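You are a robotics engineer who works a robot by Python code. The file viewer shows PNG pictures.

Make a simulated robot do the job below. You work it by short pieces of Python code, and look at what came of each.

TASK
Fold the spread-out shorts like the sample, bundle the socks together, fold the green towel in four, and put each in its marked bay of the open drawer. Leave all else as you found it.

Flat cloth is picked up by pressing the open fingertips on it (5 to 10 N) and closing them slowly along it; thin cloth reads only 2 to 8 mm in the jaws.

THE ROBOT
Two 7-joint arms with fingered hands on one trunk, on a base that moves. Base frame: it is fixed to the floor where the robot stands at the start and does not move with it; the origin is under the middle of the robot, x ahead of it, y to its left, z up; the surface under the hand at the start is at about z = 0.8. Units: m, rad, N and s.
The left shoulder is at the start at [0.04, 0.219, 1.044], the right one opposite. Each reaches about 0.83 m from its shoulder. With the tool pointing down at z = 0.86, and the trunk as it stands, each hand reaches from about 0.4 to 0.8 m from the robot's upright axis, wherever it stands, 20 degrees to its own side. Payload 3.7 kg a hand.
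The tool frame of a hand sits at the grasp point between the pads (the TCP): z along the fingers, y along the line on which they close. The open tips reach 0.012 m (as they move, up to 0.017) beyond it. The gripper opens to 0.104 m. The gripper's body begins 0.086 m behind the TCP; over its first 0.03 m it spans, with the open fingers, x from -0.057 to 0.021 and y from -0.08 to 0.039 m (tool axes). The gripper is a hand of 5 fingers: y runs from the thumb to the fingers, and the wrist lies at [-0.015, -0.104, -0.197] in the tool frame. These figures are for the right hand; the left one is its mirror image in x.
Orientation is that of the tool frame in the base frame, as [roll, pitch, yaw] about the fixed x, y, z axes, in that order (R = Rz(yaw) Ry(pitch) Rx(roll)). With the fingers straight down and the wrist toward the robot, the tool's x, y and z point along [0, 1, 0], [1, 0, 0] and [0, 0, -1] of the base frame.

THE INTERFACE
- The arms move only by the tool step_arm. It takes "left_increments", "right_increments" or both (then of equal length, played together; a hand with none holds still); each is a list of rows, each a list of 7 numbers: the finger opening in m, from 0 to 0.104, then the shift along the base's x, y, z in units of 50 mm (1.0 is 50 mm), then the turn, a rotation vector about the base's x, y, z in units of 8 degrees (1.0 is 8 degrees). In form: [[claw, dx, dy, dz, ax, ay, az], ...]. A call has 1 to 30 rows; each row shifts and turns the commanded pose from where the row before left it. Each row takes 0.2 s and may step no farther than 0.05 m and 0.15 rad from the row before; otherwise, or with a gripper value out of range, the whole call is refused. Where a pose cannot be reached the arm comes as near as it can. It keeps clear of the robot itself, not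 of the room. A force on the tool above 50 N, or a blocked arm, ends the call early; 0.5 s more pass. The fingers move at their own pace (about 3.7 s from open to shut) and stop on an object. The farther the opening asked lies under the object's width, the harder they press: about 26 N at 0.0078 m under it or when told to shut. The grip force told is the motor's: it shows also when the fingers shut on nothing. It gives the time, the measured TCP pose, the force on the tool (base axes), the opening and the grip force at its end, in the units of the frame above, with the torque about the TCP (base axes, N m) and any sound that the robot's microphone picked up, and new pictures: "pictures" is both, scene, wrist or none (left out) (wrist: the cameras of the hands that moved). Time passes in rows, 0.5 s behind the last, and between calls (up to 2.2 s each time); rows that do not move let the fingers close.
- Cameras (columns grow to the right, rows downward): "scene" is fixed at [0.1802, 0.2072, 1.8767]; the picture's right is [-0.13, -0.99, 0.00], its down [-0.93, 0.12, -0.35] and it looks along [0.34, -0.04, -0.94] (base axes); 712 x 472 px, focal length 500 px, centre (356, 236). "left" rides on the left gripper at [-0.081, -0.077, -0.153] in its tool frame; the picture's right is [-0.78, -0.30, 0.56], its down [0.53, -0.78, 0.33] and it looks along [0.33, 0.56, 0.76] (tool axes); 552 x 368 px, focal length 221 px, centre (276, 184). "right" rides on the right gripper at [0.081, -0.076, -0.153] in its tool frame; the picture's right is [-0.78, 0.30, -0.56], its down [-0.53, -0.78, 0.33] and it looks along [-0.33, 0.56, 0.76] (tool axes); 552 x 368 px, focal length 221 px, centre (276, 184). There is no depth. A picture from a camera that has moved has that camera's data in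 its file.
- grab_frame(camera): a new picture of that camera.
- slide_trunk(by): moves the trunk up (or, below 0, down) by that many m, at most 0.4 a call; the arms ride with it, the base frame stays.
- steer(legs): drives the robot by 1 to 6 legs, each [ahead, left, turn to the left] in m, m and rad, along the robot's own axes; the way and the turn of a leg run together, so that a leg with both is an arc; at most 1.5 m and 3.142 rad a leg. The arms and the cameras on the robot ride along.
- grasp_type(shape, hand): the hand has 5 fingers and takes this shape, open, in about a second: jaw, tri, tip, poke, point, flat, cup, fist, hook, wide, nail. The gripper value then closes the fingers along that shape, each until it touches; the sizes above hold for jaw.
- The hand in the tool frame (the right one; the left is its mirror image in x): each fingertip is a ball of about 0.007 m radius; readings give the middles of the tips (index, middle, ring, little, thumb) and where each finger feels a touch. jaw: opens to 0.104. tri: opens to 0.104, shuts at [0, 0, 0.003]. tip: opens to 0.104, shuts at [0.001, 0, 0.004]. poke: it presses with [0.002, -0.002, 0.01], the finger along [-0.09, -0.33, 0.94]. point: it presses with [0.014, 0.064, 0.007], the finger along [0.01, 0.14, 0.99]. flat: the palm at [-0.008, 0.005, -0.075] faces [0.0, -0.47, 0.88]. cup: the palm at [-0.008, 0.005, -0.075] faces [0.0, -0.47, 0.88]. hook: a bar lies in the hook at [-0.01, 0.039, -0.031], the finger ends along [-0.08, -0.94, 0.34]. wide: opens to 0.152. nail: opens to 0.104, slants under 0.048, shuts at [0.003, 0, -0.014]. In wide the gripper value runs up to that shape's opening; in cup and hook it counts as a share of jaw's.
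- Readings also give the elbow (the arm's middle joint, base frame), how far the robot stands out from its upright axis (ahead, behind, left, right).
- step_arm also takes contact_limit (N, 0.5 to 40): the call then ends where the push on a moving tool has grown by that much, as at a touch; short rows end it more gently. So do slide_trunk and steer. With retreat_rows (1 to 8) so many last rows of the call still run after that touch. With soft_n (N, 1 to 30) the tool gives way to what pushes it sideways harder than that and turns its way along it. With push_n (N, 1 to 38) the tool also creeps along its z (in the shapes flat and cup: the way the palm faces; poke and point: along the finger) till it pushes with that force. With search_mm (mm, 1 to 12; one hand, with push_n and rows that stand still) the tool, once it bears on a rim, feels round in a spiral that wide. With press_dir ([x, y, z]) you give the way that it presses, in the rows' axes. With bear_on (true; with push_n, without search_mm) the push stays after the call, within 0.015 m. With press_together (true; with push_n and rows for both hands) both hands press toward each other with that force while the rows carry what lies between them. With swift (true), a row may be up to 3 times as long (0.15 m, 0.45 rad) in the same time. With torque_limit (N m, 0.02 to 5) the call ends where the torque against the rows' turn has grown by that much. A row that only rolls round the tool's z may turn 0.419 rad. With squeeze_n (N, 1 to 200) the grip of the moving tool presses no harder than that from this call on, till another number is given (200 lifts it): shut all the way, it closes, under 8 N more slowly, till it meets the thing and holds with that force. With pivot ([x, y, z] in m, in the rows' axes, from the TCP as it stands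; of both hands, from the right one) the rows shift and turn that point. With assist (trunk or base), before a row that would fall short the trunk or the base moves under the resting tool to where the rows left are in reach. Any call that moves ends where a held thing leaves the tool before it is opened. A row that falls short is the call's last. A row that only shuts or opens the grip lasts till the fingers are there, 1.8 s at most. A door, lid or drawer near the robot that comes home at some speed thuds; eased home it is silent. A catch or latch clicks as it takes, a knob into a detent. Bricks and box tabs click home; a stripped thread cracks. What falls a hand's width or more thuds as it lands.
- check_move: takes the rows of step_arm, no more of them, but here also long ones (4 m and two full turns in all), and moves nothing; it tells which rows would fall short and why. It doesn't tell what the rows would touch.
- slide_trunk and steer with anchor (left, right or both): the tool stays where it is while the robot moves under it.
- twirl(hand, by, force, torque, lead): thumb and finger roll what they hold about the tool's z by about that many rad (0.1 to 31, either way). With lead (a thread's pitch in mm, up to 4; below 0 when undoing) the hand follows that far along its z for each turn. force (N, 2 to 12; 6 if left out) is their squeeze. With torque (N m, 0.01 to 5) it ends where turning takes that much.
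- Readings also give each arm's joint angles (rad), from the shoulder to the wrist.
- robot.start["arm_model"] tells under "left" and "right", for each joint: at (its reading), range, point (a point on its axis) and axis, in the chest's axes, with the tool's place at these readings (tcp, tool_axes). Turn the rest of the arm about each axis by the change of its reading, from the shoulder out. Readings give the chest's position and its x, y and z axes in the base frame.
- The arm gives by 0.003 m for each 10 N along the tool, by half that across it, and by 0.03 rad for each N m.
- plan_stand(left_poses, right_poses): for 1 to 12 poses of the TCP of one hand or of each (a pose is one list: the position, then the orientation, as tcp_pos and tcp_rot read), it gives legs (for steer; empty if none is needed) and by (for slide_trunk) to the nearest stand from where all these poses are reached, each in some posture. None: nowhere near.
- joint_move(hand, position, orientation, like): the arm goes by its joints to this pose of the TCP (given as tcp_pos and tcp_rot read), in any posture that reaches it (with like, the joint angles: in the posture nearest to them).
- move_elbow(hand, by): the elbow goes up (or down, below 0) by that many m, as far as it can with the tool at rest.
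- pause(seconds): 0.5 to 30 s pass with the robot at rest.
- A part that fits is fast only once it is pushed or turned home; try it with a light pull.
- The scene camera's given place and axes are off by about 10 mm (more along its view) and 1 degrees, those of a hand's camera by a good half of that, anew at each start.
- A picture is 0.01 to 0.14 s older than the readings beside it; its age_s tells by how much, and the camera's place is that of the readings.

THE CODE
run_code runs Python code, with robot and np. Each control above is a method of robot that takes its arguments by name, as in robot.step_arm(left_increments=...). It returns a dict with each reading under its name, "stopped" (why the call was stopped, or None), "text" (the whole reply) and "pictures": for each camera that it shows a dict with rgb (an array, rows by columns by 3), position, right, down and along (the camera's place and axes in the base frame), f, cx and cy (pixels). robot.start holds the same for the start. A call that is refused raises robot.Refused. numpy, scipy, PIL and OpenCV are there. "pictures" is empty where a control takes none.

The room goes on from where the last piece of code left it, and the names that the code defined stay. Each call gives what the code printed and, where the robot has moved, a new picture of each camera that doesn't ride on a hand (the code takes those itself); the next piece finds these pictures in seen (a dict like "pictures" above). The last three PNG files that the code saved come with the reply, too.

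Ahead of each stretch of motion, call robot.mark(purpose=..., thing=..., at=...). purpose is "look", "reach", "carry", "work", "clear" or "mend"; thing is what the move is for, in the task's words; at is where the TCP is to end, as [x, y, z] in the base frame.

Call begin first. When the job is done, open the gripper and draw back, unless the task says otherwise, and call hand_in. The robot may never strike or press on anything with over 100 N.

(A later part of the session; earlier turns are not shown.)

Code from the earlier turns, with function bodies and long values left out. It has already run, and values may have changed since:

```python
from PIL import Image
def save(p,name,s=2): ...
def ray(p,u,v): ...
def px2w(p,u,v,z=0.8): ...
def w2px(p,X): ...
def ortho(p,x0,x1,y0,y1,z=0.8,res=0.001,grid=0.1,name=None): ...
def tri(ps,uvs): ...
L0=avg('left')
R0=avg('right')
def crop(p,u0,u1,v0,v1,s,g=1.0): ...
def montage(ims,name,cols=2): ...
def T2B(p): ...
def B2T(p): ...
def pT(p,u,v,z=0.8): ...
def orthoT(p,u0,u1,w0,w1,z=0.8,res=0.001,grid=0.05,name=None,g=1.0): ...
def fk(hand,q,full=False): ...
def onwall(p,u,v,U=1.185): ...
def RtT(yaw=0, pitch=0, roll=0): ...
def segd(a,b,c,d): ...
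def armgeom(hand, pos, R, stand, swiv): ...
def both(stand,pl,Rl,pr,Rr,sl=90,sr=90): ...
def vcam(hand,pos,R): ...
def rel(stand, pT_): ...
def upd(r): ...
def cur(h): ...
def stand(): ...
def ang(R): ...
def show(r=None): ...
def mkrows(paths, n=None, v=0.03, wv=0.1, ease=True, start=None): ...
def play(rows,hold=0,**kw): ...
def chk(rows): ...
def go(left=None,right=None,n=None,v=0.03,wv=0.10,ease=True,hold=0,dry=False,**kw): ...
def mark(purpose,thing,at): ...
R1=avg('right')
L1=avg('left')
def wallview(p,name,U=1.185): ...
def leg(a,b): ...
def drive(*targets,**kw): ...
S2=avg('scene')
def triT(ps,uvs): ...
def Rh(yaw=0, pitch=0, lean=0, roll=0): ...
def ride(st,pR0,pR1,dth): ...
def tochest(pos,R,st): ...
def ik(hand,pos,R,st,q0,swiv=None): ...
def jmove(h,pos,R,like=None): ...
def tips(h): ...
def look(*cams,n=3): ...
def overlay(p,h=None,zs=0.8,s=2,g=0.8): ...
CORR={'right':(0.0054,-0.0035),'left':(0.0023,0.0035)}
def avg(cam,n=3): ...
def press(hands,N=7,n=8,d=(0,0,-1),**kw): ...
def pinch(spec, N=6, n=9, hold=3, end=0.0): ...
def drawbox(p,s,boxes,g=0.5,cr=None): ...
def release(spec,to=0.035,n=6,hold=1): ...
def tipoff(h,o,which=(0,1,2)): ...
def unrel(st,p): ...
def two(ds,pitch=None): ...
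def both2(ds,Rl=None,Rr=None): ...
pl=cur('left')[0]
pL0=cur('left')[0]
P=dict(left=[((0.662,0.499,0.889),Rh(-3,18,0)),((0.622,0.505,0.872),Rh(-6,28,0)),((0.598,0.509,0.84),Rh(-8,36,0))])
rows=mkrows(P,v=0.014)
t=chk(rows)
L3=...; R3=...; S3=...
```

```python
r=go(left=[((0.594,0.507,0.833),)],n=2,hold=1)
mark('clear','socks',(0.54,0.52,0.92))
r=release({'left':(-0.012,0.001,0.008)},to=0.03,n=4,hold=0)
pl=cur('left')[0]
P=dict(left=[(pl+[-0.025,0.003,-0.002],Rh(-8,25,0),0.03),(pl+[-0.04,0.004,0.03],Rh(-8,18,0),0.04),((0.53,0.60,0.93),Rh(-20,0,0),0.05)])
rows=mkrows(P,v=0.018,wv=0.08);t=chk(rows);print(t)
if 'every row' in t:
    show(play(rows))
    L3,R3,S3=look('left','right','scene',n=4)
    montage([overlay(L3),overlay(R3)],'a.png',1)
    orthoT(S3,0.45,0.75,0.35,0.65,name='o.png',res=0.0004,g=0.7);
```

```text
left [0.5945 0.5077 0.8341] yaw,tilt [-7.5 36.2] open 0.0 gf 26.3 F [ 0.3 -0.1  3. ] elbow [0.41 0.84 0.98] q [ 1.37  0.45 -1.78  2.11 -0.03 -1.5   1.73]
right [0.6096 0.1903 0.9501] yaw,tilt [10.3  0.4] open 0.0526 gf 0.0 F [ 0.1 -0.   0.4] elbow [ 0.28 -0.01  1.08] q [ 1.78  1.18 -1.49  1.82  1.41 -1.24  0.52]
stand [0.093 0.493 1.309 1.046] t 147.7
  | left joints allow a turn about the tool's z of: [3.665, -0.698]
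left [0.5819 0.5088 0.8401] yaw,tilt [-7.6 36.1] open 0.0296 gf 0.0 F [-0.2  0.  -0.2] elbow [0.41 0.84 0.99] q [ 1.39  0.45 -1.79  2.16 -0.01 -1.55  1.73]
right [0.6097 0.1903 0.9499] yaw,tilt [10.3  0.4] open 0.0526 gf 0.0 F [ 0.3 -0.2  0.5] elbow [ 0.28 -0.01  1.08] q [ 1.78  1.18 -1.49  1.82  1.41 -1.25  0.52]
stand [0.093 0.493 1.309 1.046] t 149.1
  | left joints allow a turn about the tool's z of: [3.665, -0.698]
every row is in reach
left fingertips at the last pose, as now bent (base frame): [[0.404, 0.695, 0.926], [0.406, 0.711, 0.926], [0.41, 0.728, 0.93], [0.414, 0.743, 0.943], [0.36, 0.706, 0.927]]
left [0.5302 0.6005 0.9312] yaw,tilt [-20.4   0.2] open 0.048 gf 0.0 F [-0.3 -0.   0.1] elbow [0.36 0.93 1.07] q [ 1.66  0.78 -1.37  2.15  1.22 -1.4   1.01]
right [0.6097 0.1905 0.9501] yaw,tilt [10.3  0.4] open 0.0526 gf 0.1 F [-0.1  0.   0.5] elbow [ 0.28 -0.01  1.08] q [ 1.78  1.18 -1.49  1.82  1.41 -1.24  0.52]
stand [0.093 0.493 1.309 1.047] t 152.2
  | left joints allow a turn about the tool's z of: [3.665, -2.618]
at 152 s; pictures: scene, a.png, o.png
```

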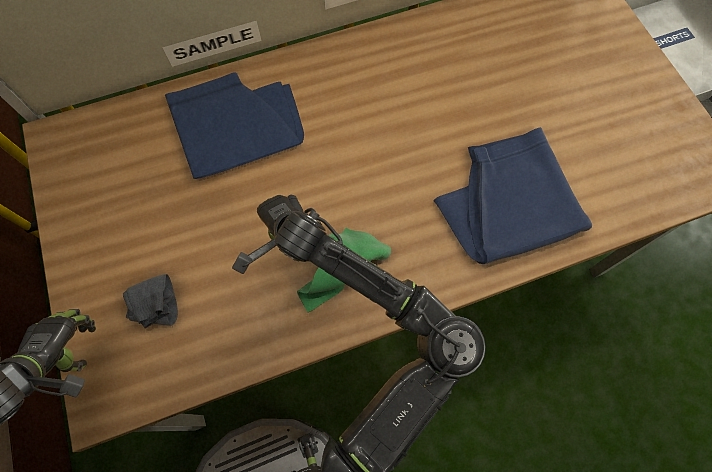

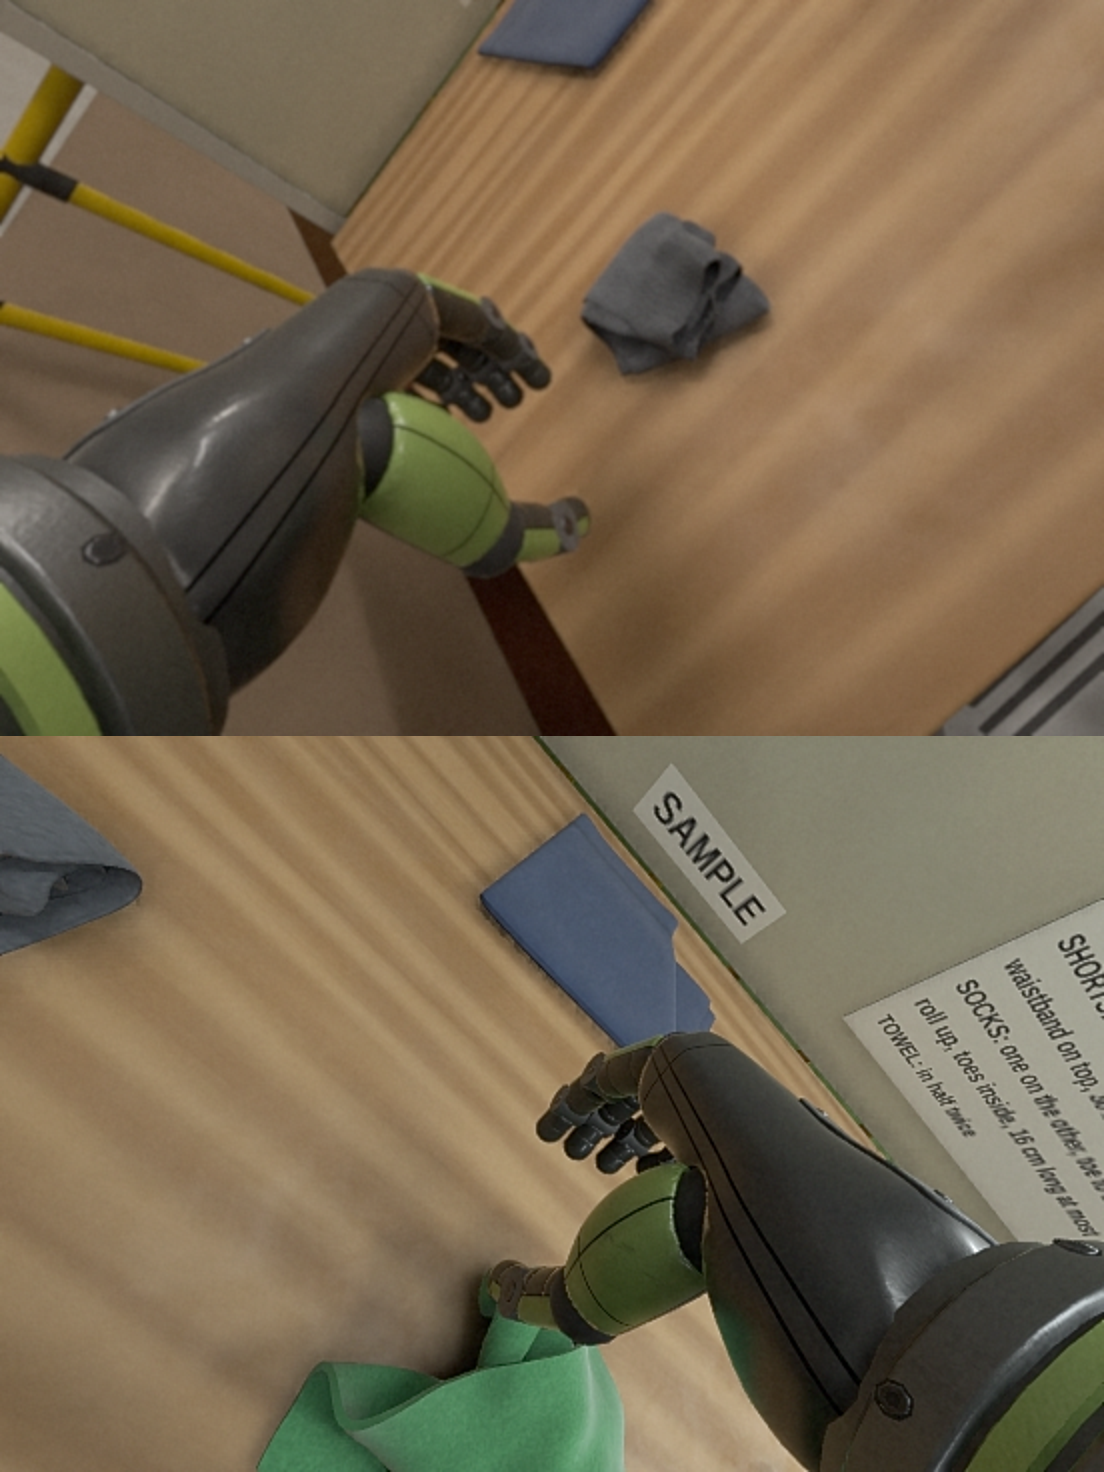

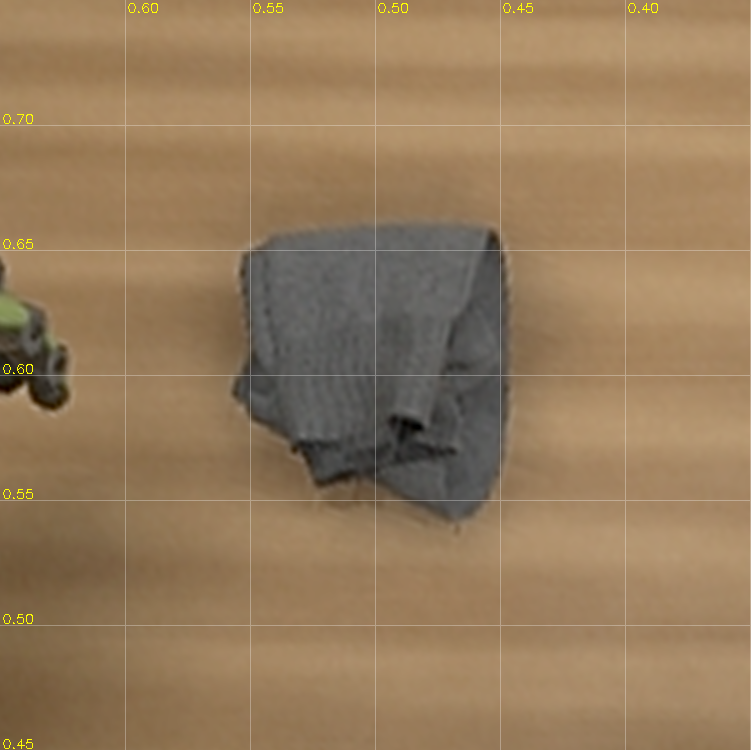

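```python
montage([crop(S2,290,400,218,318,8,0.8),crop(L1,325,530,195,365,4.5,0.8),crop(R1,0,195,95,205,5,0.8),crop(R3,120,330,260,368,4,0.8)],'a.png')
orthoT(S2,0.42,0.68,-0.08,0.24,name='o.png',res=0.0003,g=0.8);
```

```text
at 152 s; pictures: a.png, o.png
```

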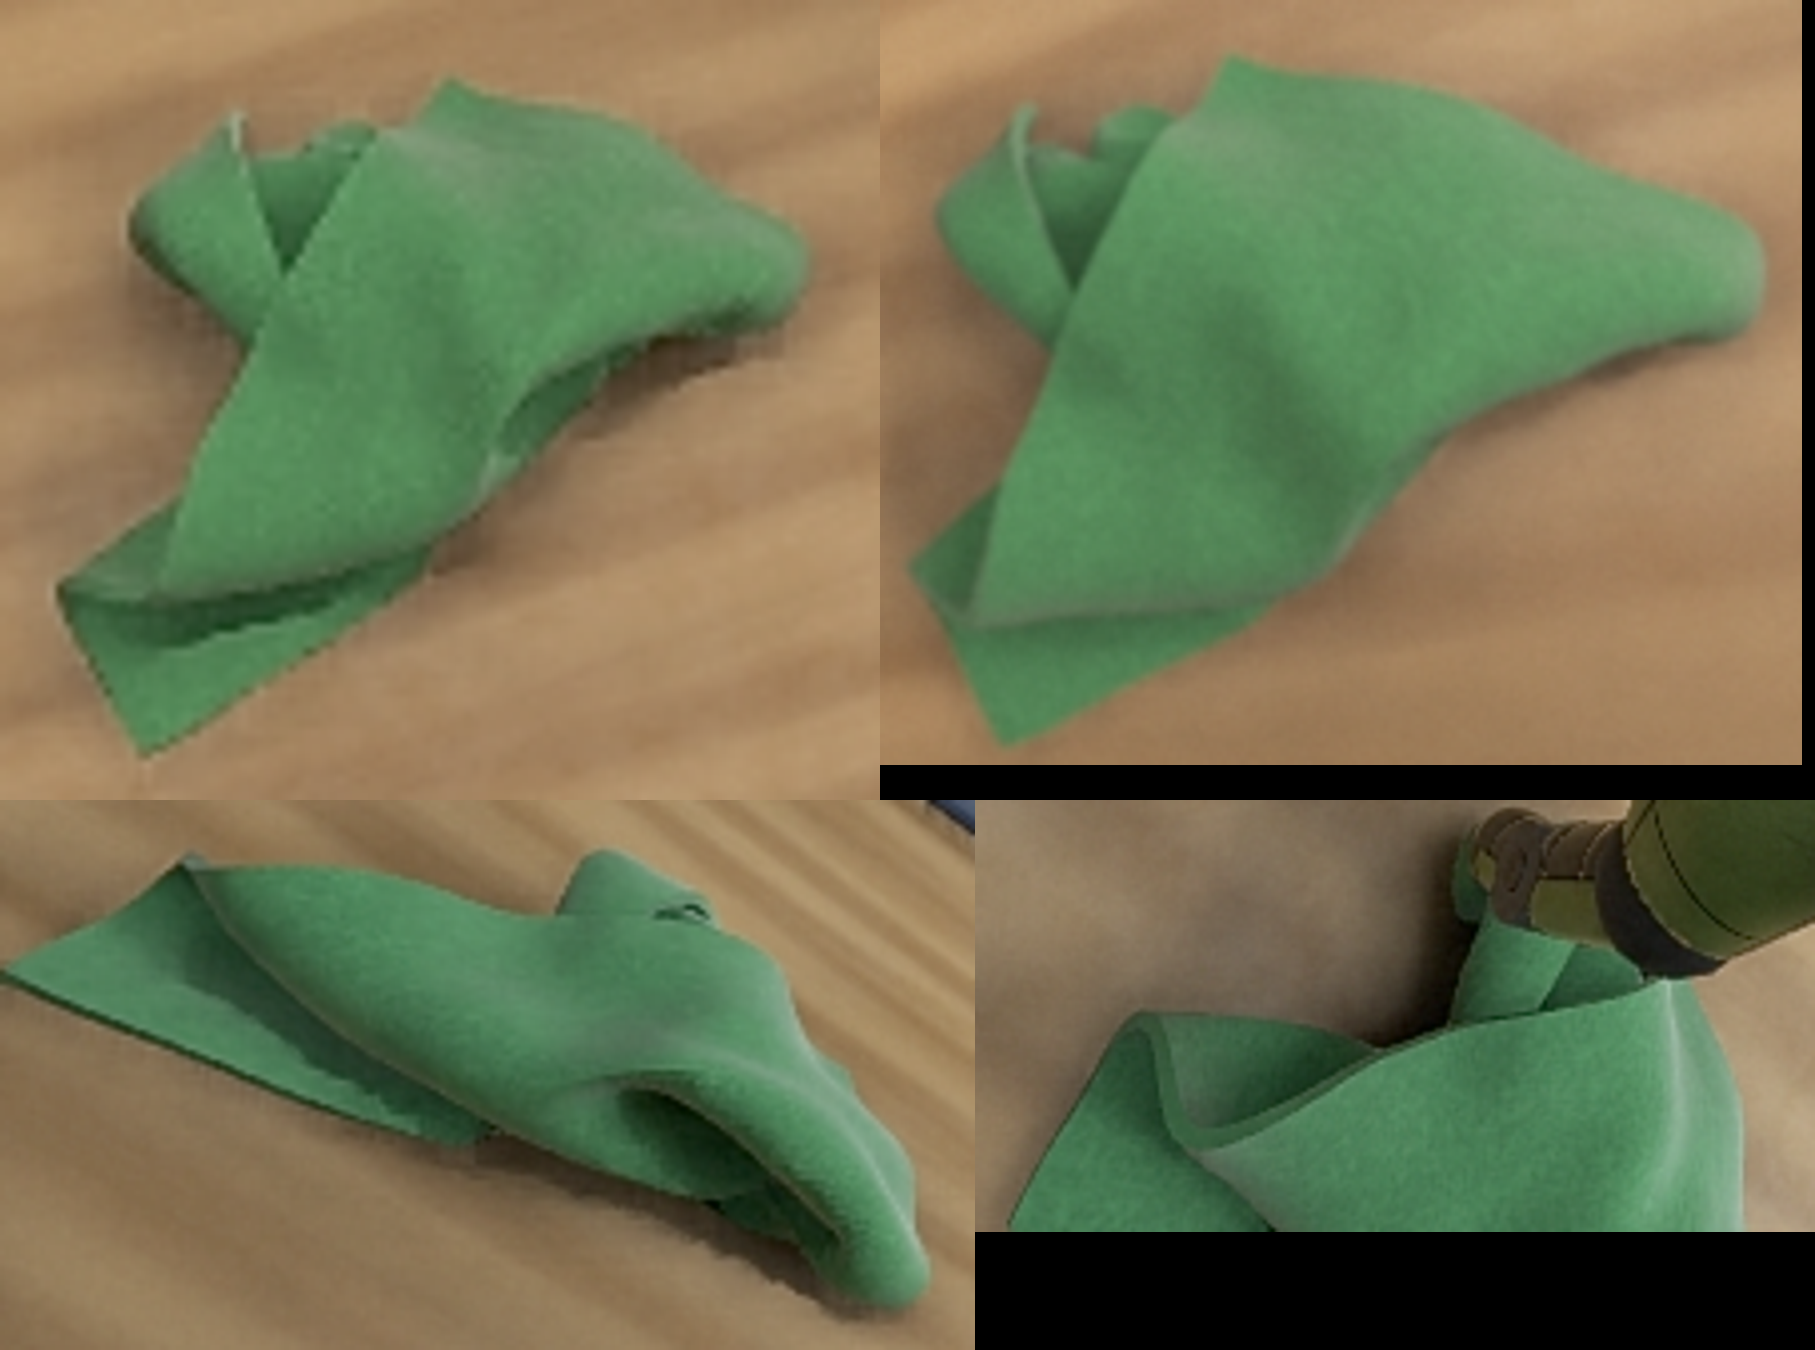

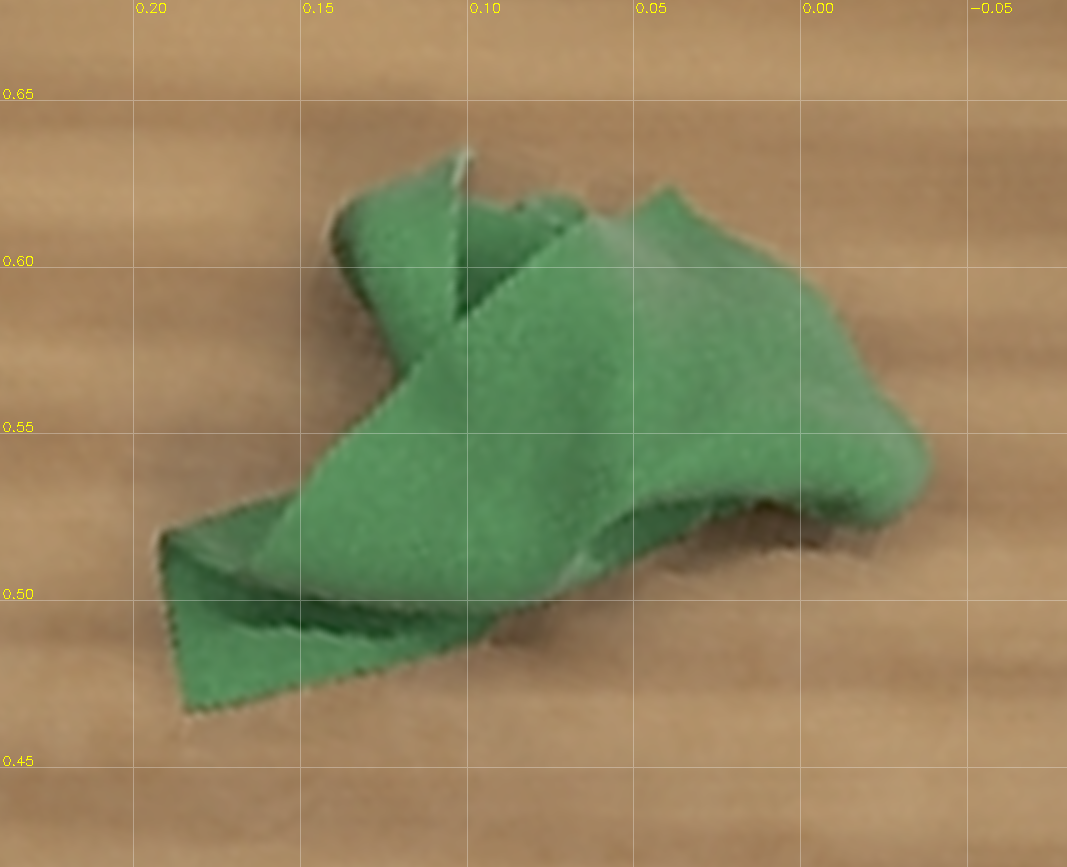

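```python
for p,c in ((R1,'right'),(L1,'left'),(R0,'right'),(L0,'left')):
    if not p.get('c'): p['position']=p['position']+CORR[c][0]*p['right']+CORR[c][1]*p['down'];p['c']=1
s_=lambda x,y:(290+x/8,218+y/8);l_=lambda x,y:(325+(x-880)/4.5,195+y/4.5);r_=lambda x,y:(x/5,95+(y-800)/5)
print('C1');c1=triT([S2,L1,R1],[s_(145,757),l_(1005,747),r_(2,975)])
print('bend');b1=triT([S2,L1,R1],[s_(58,590),l_(912,570),r_(190,857)])
print('bend2');b2=triT([S2,L1],[s_(160,595),l_(972,622)])
print('cross');b3=triT([S2,L1],[s_(283,272),l_(1075,290)])
print('crest');b4=triT([S2,L1],[s_(385,130),l_(1170,122)])
print('C2');c2=triT([S2,L1],[s_(450,78),l_(1230,57)])
print('lobe tip');triT([S2,L1],[s_(236,113),l_(1027,103)])
print('right nose');triT([S2,L1,R1],[s_(790,290),l_(1750,300),r_(900,1290)])
```

```text
C1
[0.472  0.1854 0.8111] [[-2.6, -3.6], [6.7, 3.6], [-7.2, -0.5]]
bend
[0.5186 0.1894 0.8306] [[-1.1, -4.2], [4.8, 2.6], [-7.8, -1.2]]
bend2
[0.5022 0.1709 0.8427] [[-3.8, -2.1], [7.5, 5.1]]
cross
[0.5695 0.1098 0.8573] [[-2.6, -1.6], [5.5, 3.0]]
crest
[0.6042 0.0692 0.8415] [[-2.7, -1.5], [5.7, 2.3]]
C2
[0.6203 0.0457 0.8199] [[-3.0, -1.2], [6.3, 1.5]]
lobe tip
[0.623  0.1041 0.8451] [[-1.8, -2.3], [3.7, 3.5]]
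right nose
[ 0.5291 -0.0242  0.8204] [[-2.1, -2.1], [14.7, -1.3], [-5.6, 0.2]]
at 152 s; pictures: none, as the robot has not moved
```

```python
mark('reach','green towel',(0.615,0.04,0.885))
r=drive((0.06,0.09,0))
RR=Rh(-5,-8,0);RL=Rh(-75,0,12)
P=dict(left=[((0.49,0.27,0.90),RL,0.045)],right=[((0.62,0.035,0.89),RR,0.045)])
rows=mkrows(P,v=0.032);t=chk(rows);print(t)
if 'every row' in t:
    show(play(rows));print(tips('right'))
    L3,R3,S3=look('left','right','scene',n=4)
    montage([overlay(L3,'left',0.803),overlay(R3,'right',0.81)],'a.png',1)
    orthoT(R3,0.45,0.7,-0.08,0.24,z=0.815,name='o.png',res=0.0004,g=0.8);
```

```text
legs [[-0.037 -0.403 -0.023]]
left [0.4999 0.1907 0.9308] yaw,tilt [-21.5   0.2] open 0.048 gf 0.1 F [-0.1  0.   0.3] elbow [0.33 0.53 1.07] q [ 1.65  0.79 -1.37  2.15  1.22 -1.4   1.01]
right [ 0.5714 -0.2203  0.9492] yaw,tilt [9.2 0.4] open 0.0526 gf 0.1 F [ 0.1 -0.5  0.5] elbow [ 0.24 -0.41  1.08] q [ 1.78  1.17 -1.5   1.82  1.4  -1.25  0.53]
stand [0.056 0.095 0.106 1.047] t 154.7
every row is in reach
left fingertips at the last pose, as now bent (base frame): [[0.427, 0.343, 0.894], [0.442, 0.351, 0.898], [0.456, 0.359, 0.905], [0.468, 0.363, 0.92], [0.403, 0.404, 0.897]]
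right fingertips at the last pose, as now bent (base frame): [[0.628, 0.185, 0.882], [0.631, 0.168, 0.882], [0.635, 0.151, 0.886], [0.64, 0.138, 0.898], [0.562, 0.169, 0.893]]
left [0.49   0.272  0.8993] yaw,tilt [-75.2  11.6] open 0.0454 gf 0.1 F [-0.2  0.3  0.2] elbow [0.26 0.59 1.04] q [ 1.49  1.11 -1.3   2.07  1.7  -1.09 -0.43]
right [0.6201 0.0372 0.891 ] yaw,tilt [-5.1  7.9] open 0.0436 gf 0.2 F [-0.3  0.2 -0.2] elbow [ 0.4  -0.23  1.09] q [ 1.7   0.39 -1.59  1.51  1.21 -1.44  1.24]
stand [0.056 0.095 0.106 1.048] t 158.2
  | left joints allow a turn about the tool's z of: [2.967, -2.793]
  | right joints allow a turn about the tool's z of: [1.571, -2.094]
[[ 0.6486  0.0401  0.8828]
 [ 0.6473  0.0245  0.8838]
 [ 0.6466  0.0071  0.8878]
 [ 0.6497 -0.0072  0.8984]
 [ 0.5902  0.0393  0.8921]]
at 158 s; pictures: scene, a.png, o.png
```

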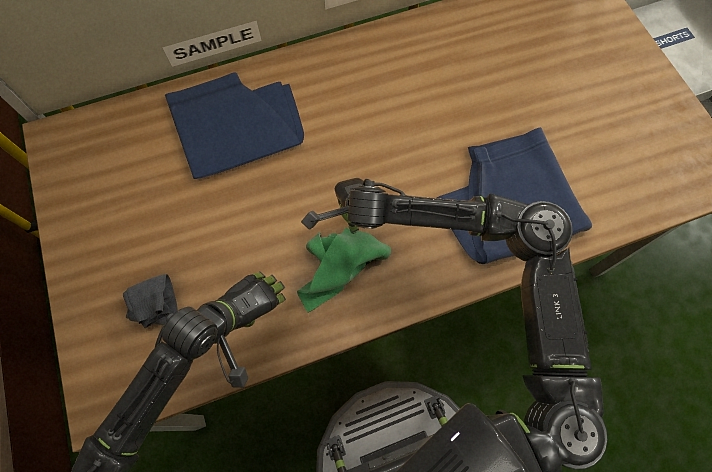

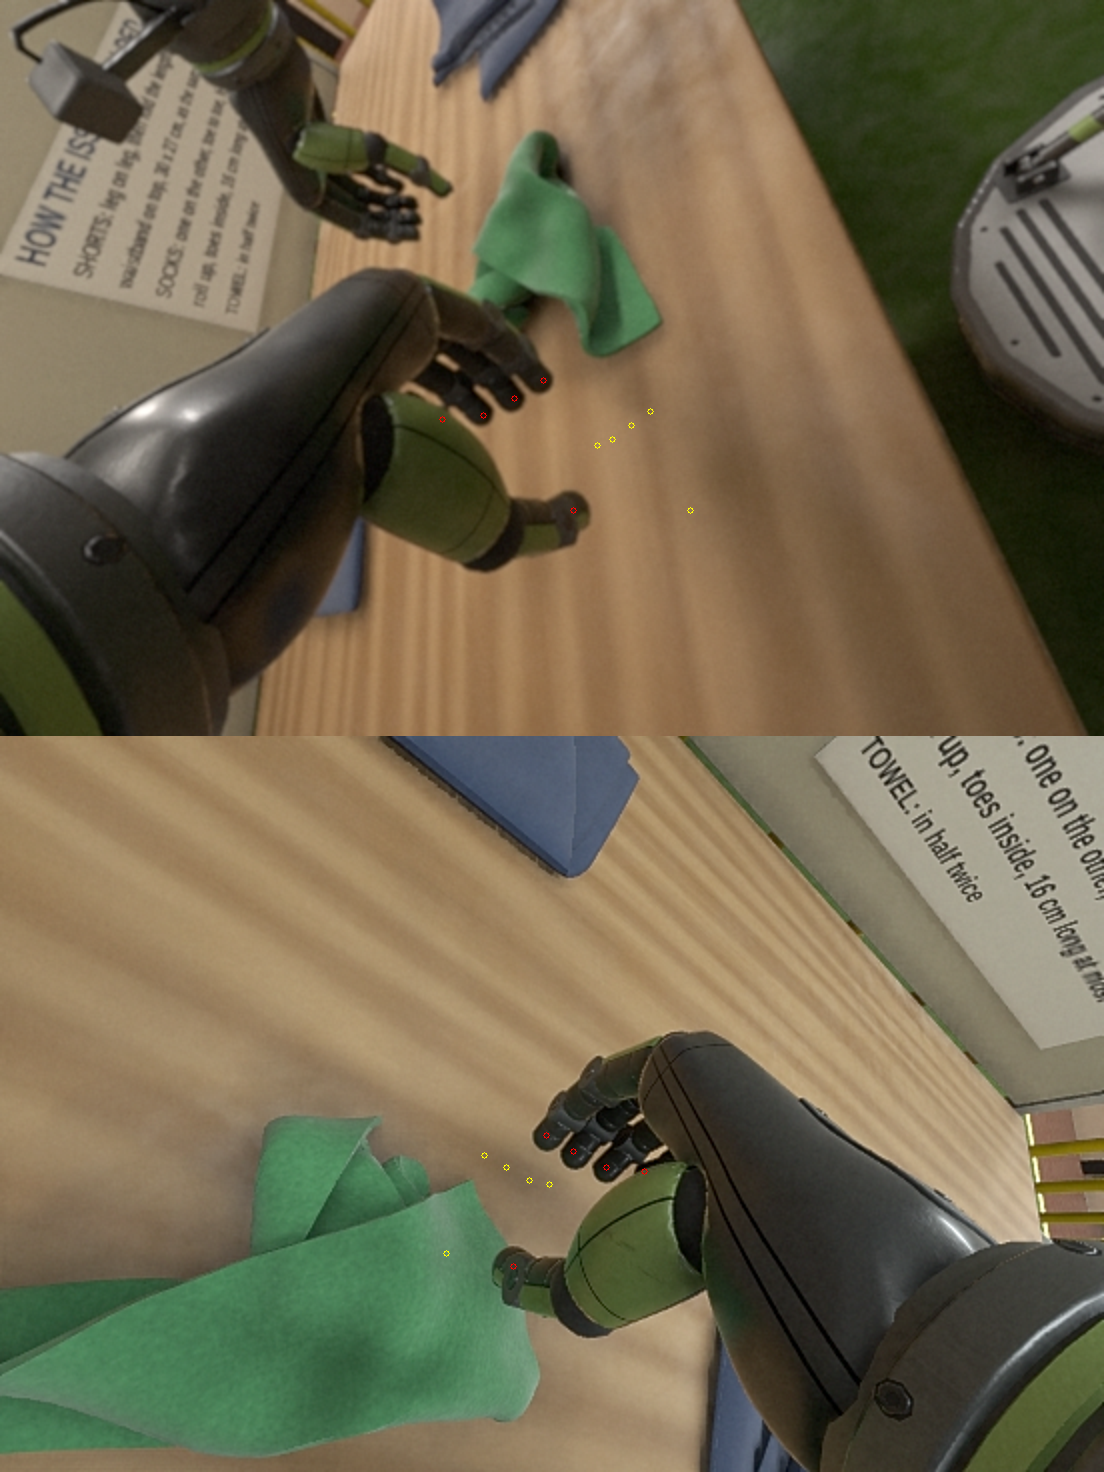

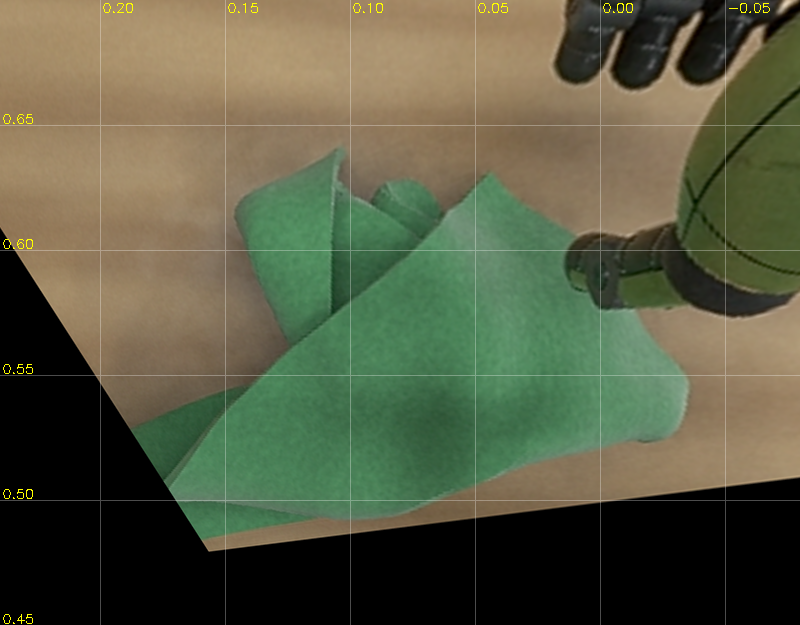

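```python
RR=Rh(32,-1,0)
mark('reach','towel far corner',(0.622,0.039,0.818))
r=go(right=[((0.623,0.039,0.86),Rh(25,-2,0),0.044),((0.622,0.039,0.826),RR)],v=0.015)
r=press(['right'],6,7);print(tips('right'))
R3=avg('right',2);Ra=R3
mark('work','towel far corner',(0.622,0.039,0.818))
r=pinch({'right':(-0.004,-0.002,0)},N=6,n=8,hold=2)
Rb=avg('right',2)
pR0=cur('right')[0]
r=go(right=[(pR0+[0.002,-0.003,0.03],),(pR0+[0.005,-0.03,0.075],Rh(20,0,0))],v=0.018)
L3,R3,S3=look('left','right','scene',n=2)
montage([overlay(Ra,s=1.5),overlay(Rb,s=1.5),overlay(L3,s=1.5),overlay(R3,s=1.5)],'a.png',2)
crop(S3,260,440,170,330,5,0.8).save('o.png')
```

```text
left [0.4897 0.272  0.8993] yaw,tilt [-75.2  11.6] open 0.0454 gf 0.1 F [-0.2  0.3 -0.1] elbow [0.26 0.59 1.04] q [ 1.52  1.11 -1.33  2.07  1.71 -1.08 -0.43]
right [0.622  0.0385 0.8261] yaw,tilt [32.1  1.3] open 0.0436 gf 0.2 F [-0.2  0.2  1.7] elbow [ 0.38 -0.27  1.04] q [ 1.56  0.55 -1.61  1.59  1.21 -0.98  0.6 ]
stand [0.056 0.095 0.106 1.046] t 160.7
  | right joints allow a turn about the tool's z of: [2.443, -1.571]
left [0.4899 0.272  0.8993] yaw,tilt [-75.2  11.6] open 0.0454 gf 0.0 F [-0.3 -0.   0. ] elbow [0.26 0.59 1.04] q [ 1.52  1.11 -1.34  2.07  1.71 -1.08 -0.43]
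right [0.622  0.0388 0.8228] yaw,tilt [32.   1.4] open 0.0448 gf 0.1 F [0.5 0.2 5. ] elbow [ 0.38 -0.27  1.04] q [ 1.55  0.54 -1.61  1.59  1.21 -0.98  0.6 ]
stand [0.056 0.095 0.106 1.046] t 162.3
  | left_mean force: [-0.31, 0.06, -0.12]
  | right_mean force: [0.18, 0.29, 3.68]
  | right joints allow a turn about the tool's z of: [2.443, -1.571]
[[0.6436 0.0587 0.8178]
 [0.6519 0.0455 0.8189]
 [0.6615 0.031  0.8231]
 [0.6714 0.0208 0.8343]
 [0.5961 0.0229 0.8202]]
left [0.49   0.2718 0.8992] yaw,tilt [-75.2  11.6] open 0.0454 gf 0.0 F [-0.2 -0.1 -0.1] elbow [0.26 0.59 1.04] q [ 1.52  1.11 -1.33  2.07  1.71 -1.08 -0.43]
right [0.6177 0.0359 0.8156] yaw,tilt [32.   1.1] open 0.0014 gf 26.9 F [-0.1 -0.2  2. ] elbow [ 0.38 -0.28  1.03] q [ 1.53  0.56 -1.61  1.61  1.19 -0.97  0.62]
stand [0.056 0.095 0.106 1.046] t 166.2
  | left_mean force: [-0.35, -0.05, -0.05]
  | right_mean force: [0.03, 0.24, 3.24]
  | right joints allow a turn about the tool's z of: [2.443, -1.745]
STOPPED: stopped in row 4 (right hand): the held thing left the tool; the commanded pose is now the measured one
left [0.4897 0.2718 0.8994] yaw,tilt [-75.2  11.7] open 0.0454 gf 0.1 F [-0.5  0.   0.1] elbow [0.26 0.59 1.04] q [ 1.52  1.11 -1.33  2.07  1.71 -1.08 -0.43]
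right [0.6203 0.0322 0.8486] yaw,tilt [31.  1.] open 0.0 gf 26.1 F [-0.2  0.3  0.2] elbow [ 0.38 -0.28  1.05] q [ 1.58  0.57 -1.58  1.62  1.24 -1.03  0.6 ]
stand [0.056 0.095 0.106 1.046] t 167.5
  | right joints allow a turn about the tool's z of: [2.443, -1.745]
  | stopped in row 4 (right hand): the held thing left the tool; the commanded pose is now the measured one
at 168 s; pictures: scene, a.png, o.png
```

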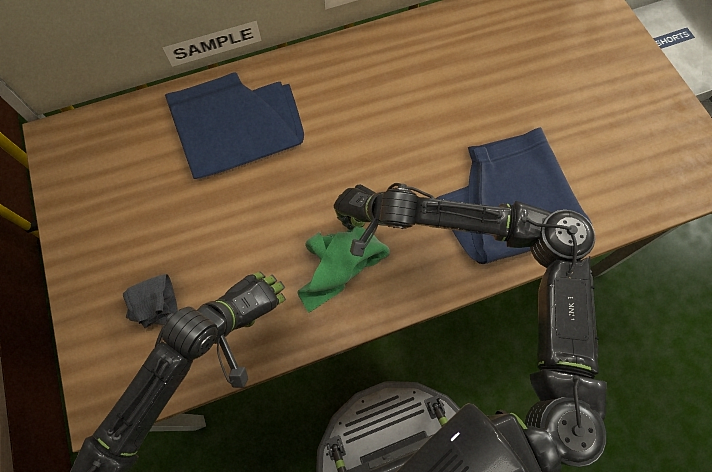

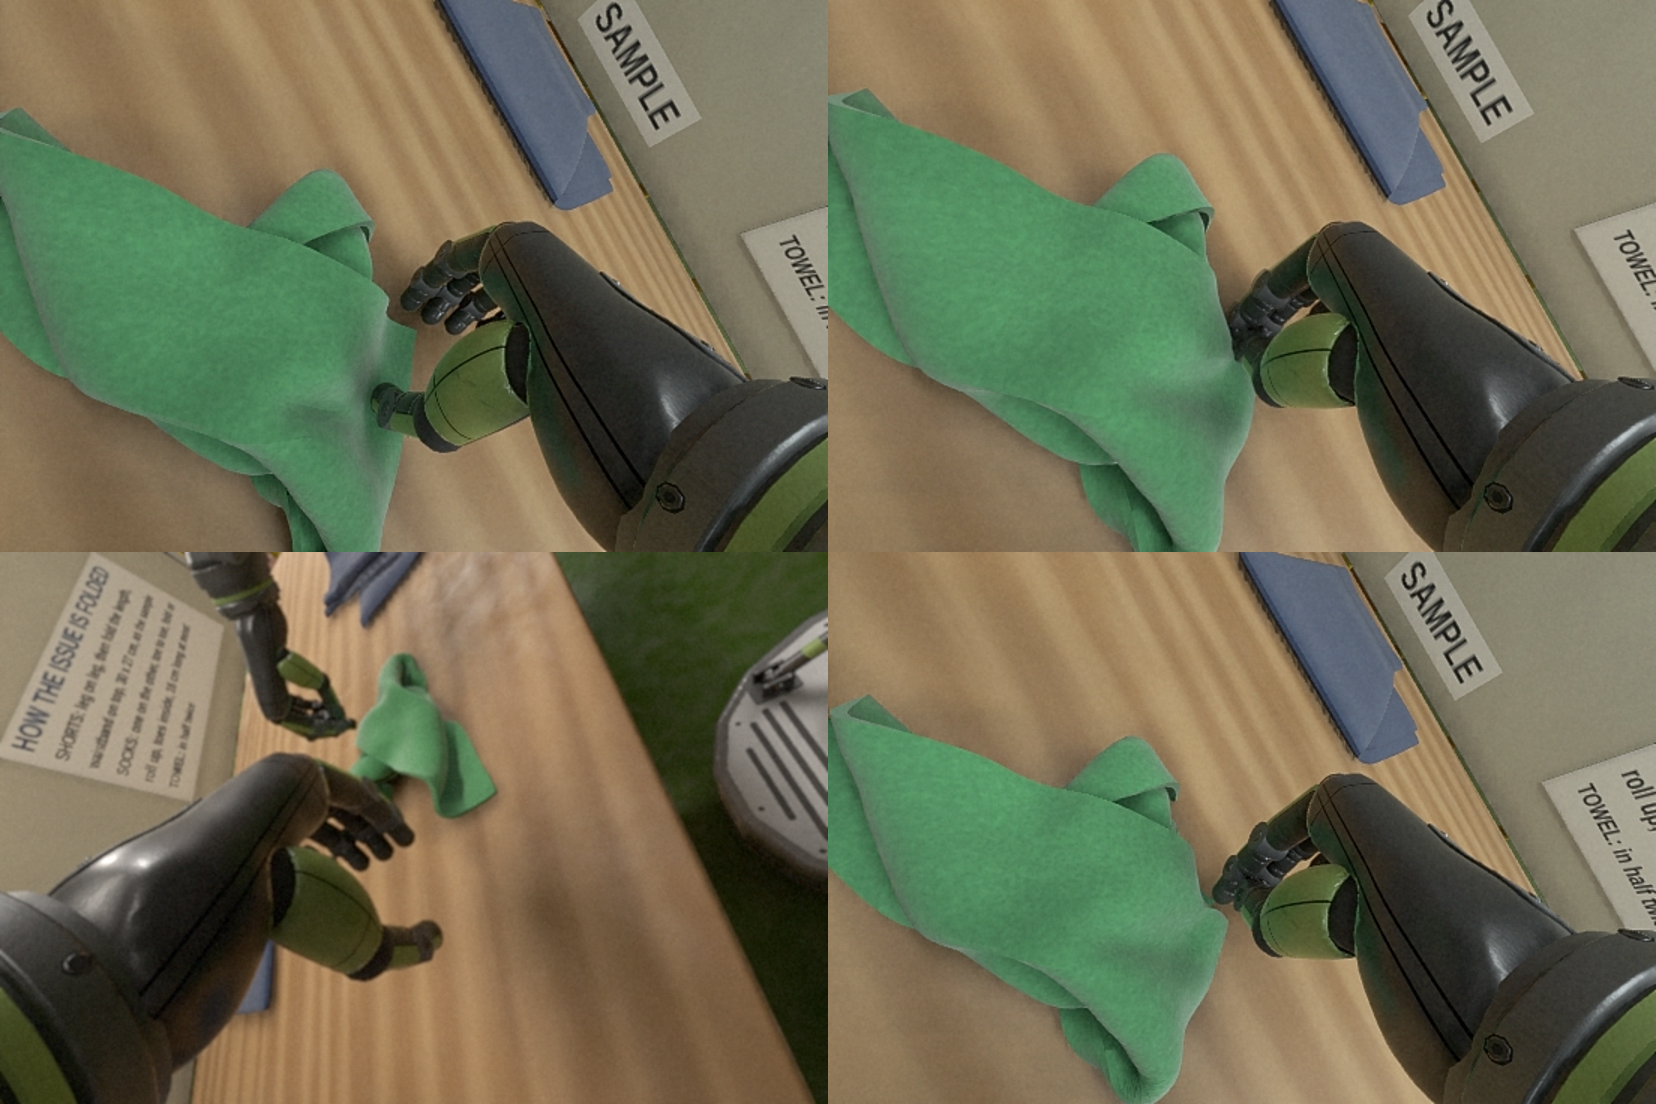

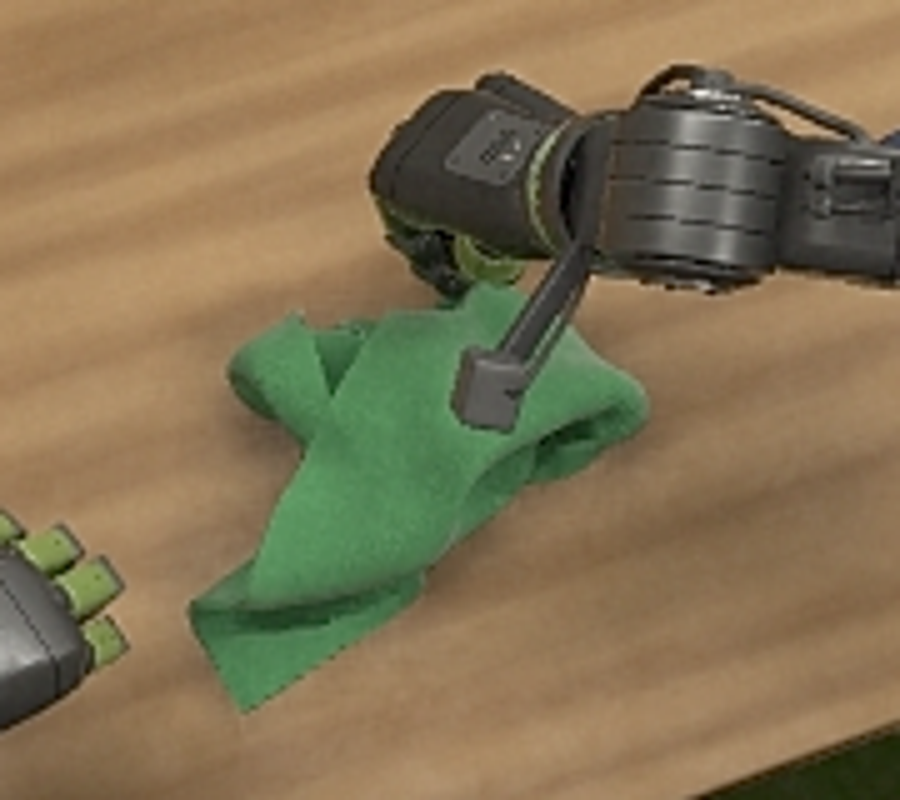

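```python
L3,R3,S3=look('left','right','scene',n=8)
montage([crop(R3,180,330,110,330,4.5,0.7),crop(L3,200,340,50,190,6,0.7),crop(Rb,180,330,110,330,3,0.7),crop(Ra,180,330,110,330,3,0.7),crop(S3,310,390,205,265,8,0.7)],'a.png',2)
```

```text
at 168 s; pictures: none, as the robot has not moved
```

View /workdir/runs/start0/a.png

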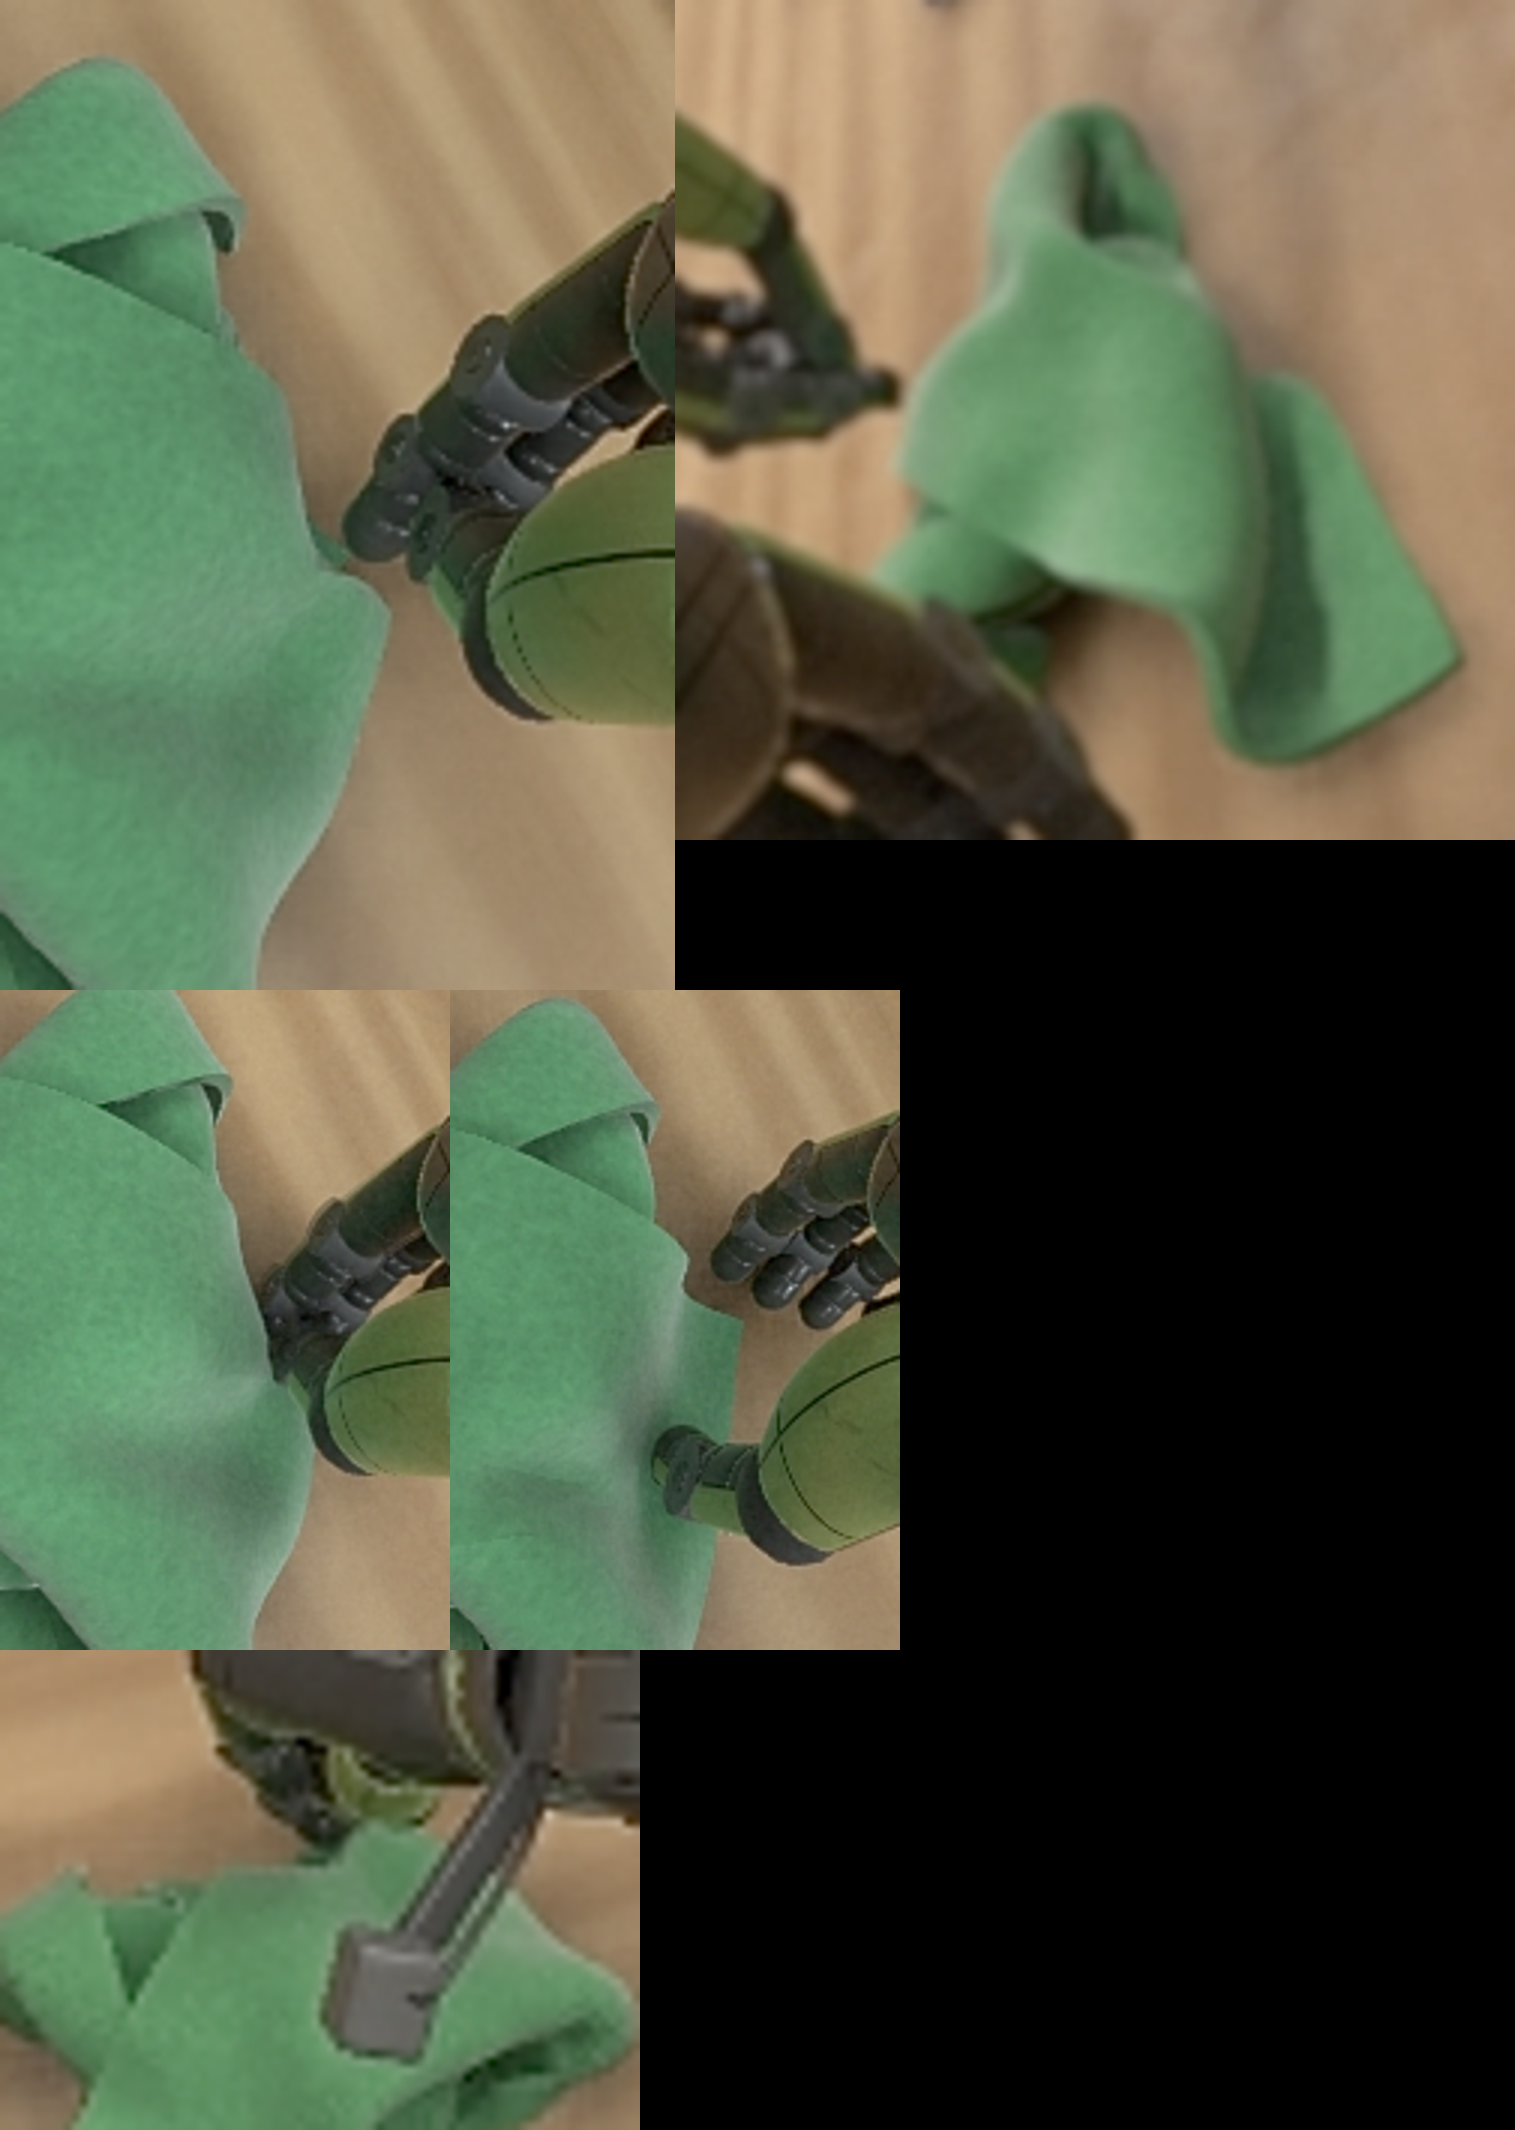

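```python
show()
mark('mend','green towel',(0.485,0.172,0.865))
RL=Rh(-72,0,18)
P=dict(left=[((0.486,0.22,0.89),Rh(-74,0,15),0.045),((0.482,0.178,0.868),RL)],right=[((0.625,0.0,0.90),Rh(35,0,0),0.06),((0.60,-0.12,0.94),Rh(45,0,0))])
rows=mkrows(P,v=0.028);t=chk(rows);print(t)
if 'every row' in t:
    show(play(rows));print(tips('left'))
    L3,R3,S3=look('left','right','scene',n=4)
    montage([overlay(L3,'left',0.803),overlay(R3)],'a.png',1)
    montage([crop(S3,260,420,200,340,6,0.8),Image.fromarray(orthoT(L3,0.42,0.6,0.05,0.25,z=0.803,res=0.0003,g=0.8))],'o.png')
```

```text
STOPPED: stopped in row 4 (right hand): the held thing left the tool; the commanded pose is now the measured one
left [0.4897 0.2718 0.8994] yaw,tilt [-75.2  11.7] open 0.0454 gf 0.1 F [-0.5  0.   0.1] elbow [0.26 0.59 1.04] q [ 1.52  1.11 -1.33  2.07  1.71 -1.08 -0.43]
right [0.6203 0.0322 0.8486] yaw,tilt [31.  1.] open 0.0 gf 26.1 F [-0.2  0.3  0.2] elbow [ 0.38 -0.28  1.05] q [ 1.58  0.57 -1.58  1.62  1.24 -1.03  0.6 ]
stand [0.056 0.095 0.106 1.046] t 167.5
  | right joints allow a turn about the tool's z of: [2.443, -1.745]
  | stopped in row 4 (right hand): the held thing left the tool; the commanded pose is now the measured one
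every row is in reach
left fingertips at the last pose, as now bent (base frame): [[0.442, 0.253, 0.862], [0.456, 0.261, 0.868], [0.469, 0.269, 0.877], [0.479, 0.273, 0.893], [0.416, 0.307, 0.865]]
right fingertips at the last pose, as now bent (base frame): [[0.607, 0.02, 0.938], [0.625, 0.017, 0.937], [0.636, 0.004, 0.94], [0.65, -0.002, 0.952], [0.617, 0.024, 0.944]]
left [0.4825 0.1777 0.8682] yaw,tilt [-72.2  17.8] open 0.0454 gf 0.1 F [-0.3  0.2  0.1] elbow [0.32 0.54 1.03] q [ 1.48  0.86 -1.41  2.2   1.24 -1.05  0.05]
right [ 0.6    -0.1202  0.9394] yaw,tilt [45.   0.1] open 0.0602 gf 0.0 F [-0.1 -0.1  0.2] elbow [ 0.3  -0.37  1.07] q [ 1.66  0.93 -1.4   1.6   1.7  -1.17 -0.11]
stand [0.056 0.095 0.106 1.046] t 170.5
  | left joints allow a turn about the tool's z of: [3.316, -2.443]
  | right joints allow a turn about the tool's z of: [3.142, -1.571]
[[0.4877 0.1479 0.862 ]
 [0.5024 0.1528 0.8684]
 [0.5169 0.1576 0.8765]
 [0.5279 0.1583 0.8924]
 [0.4743 0.2068 0.8651]]
at 171 s; pictures: scene, a.png, o.png
```

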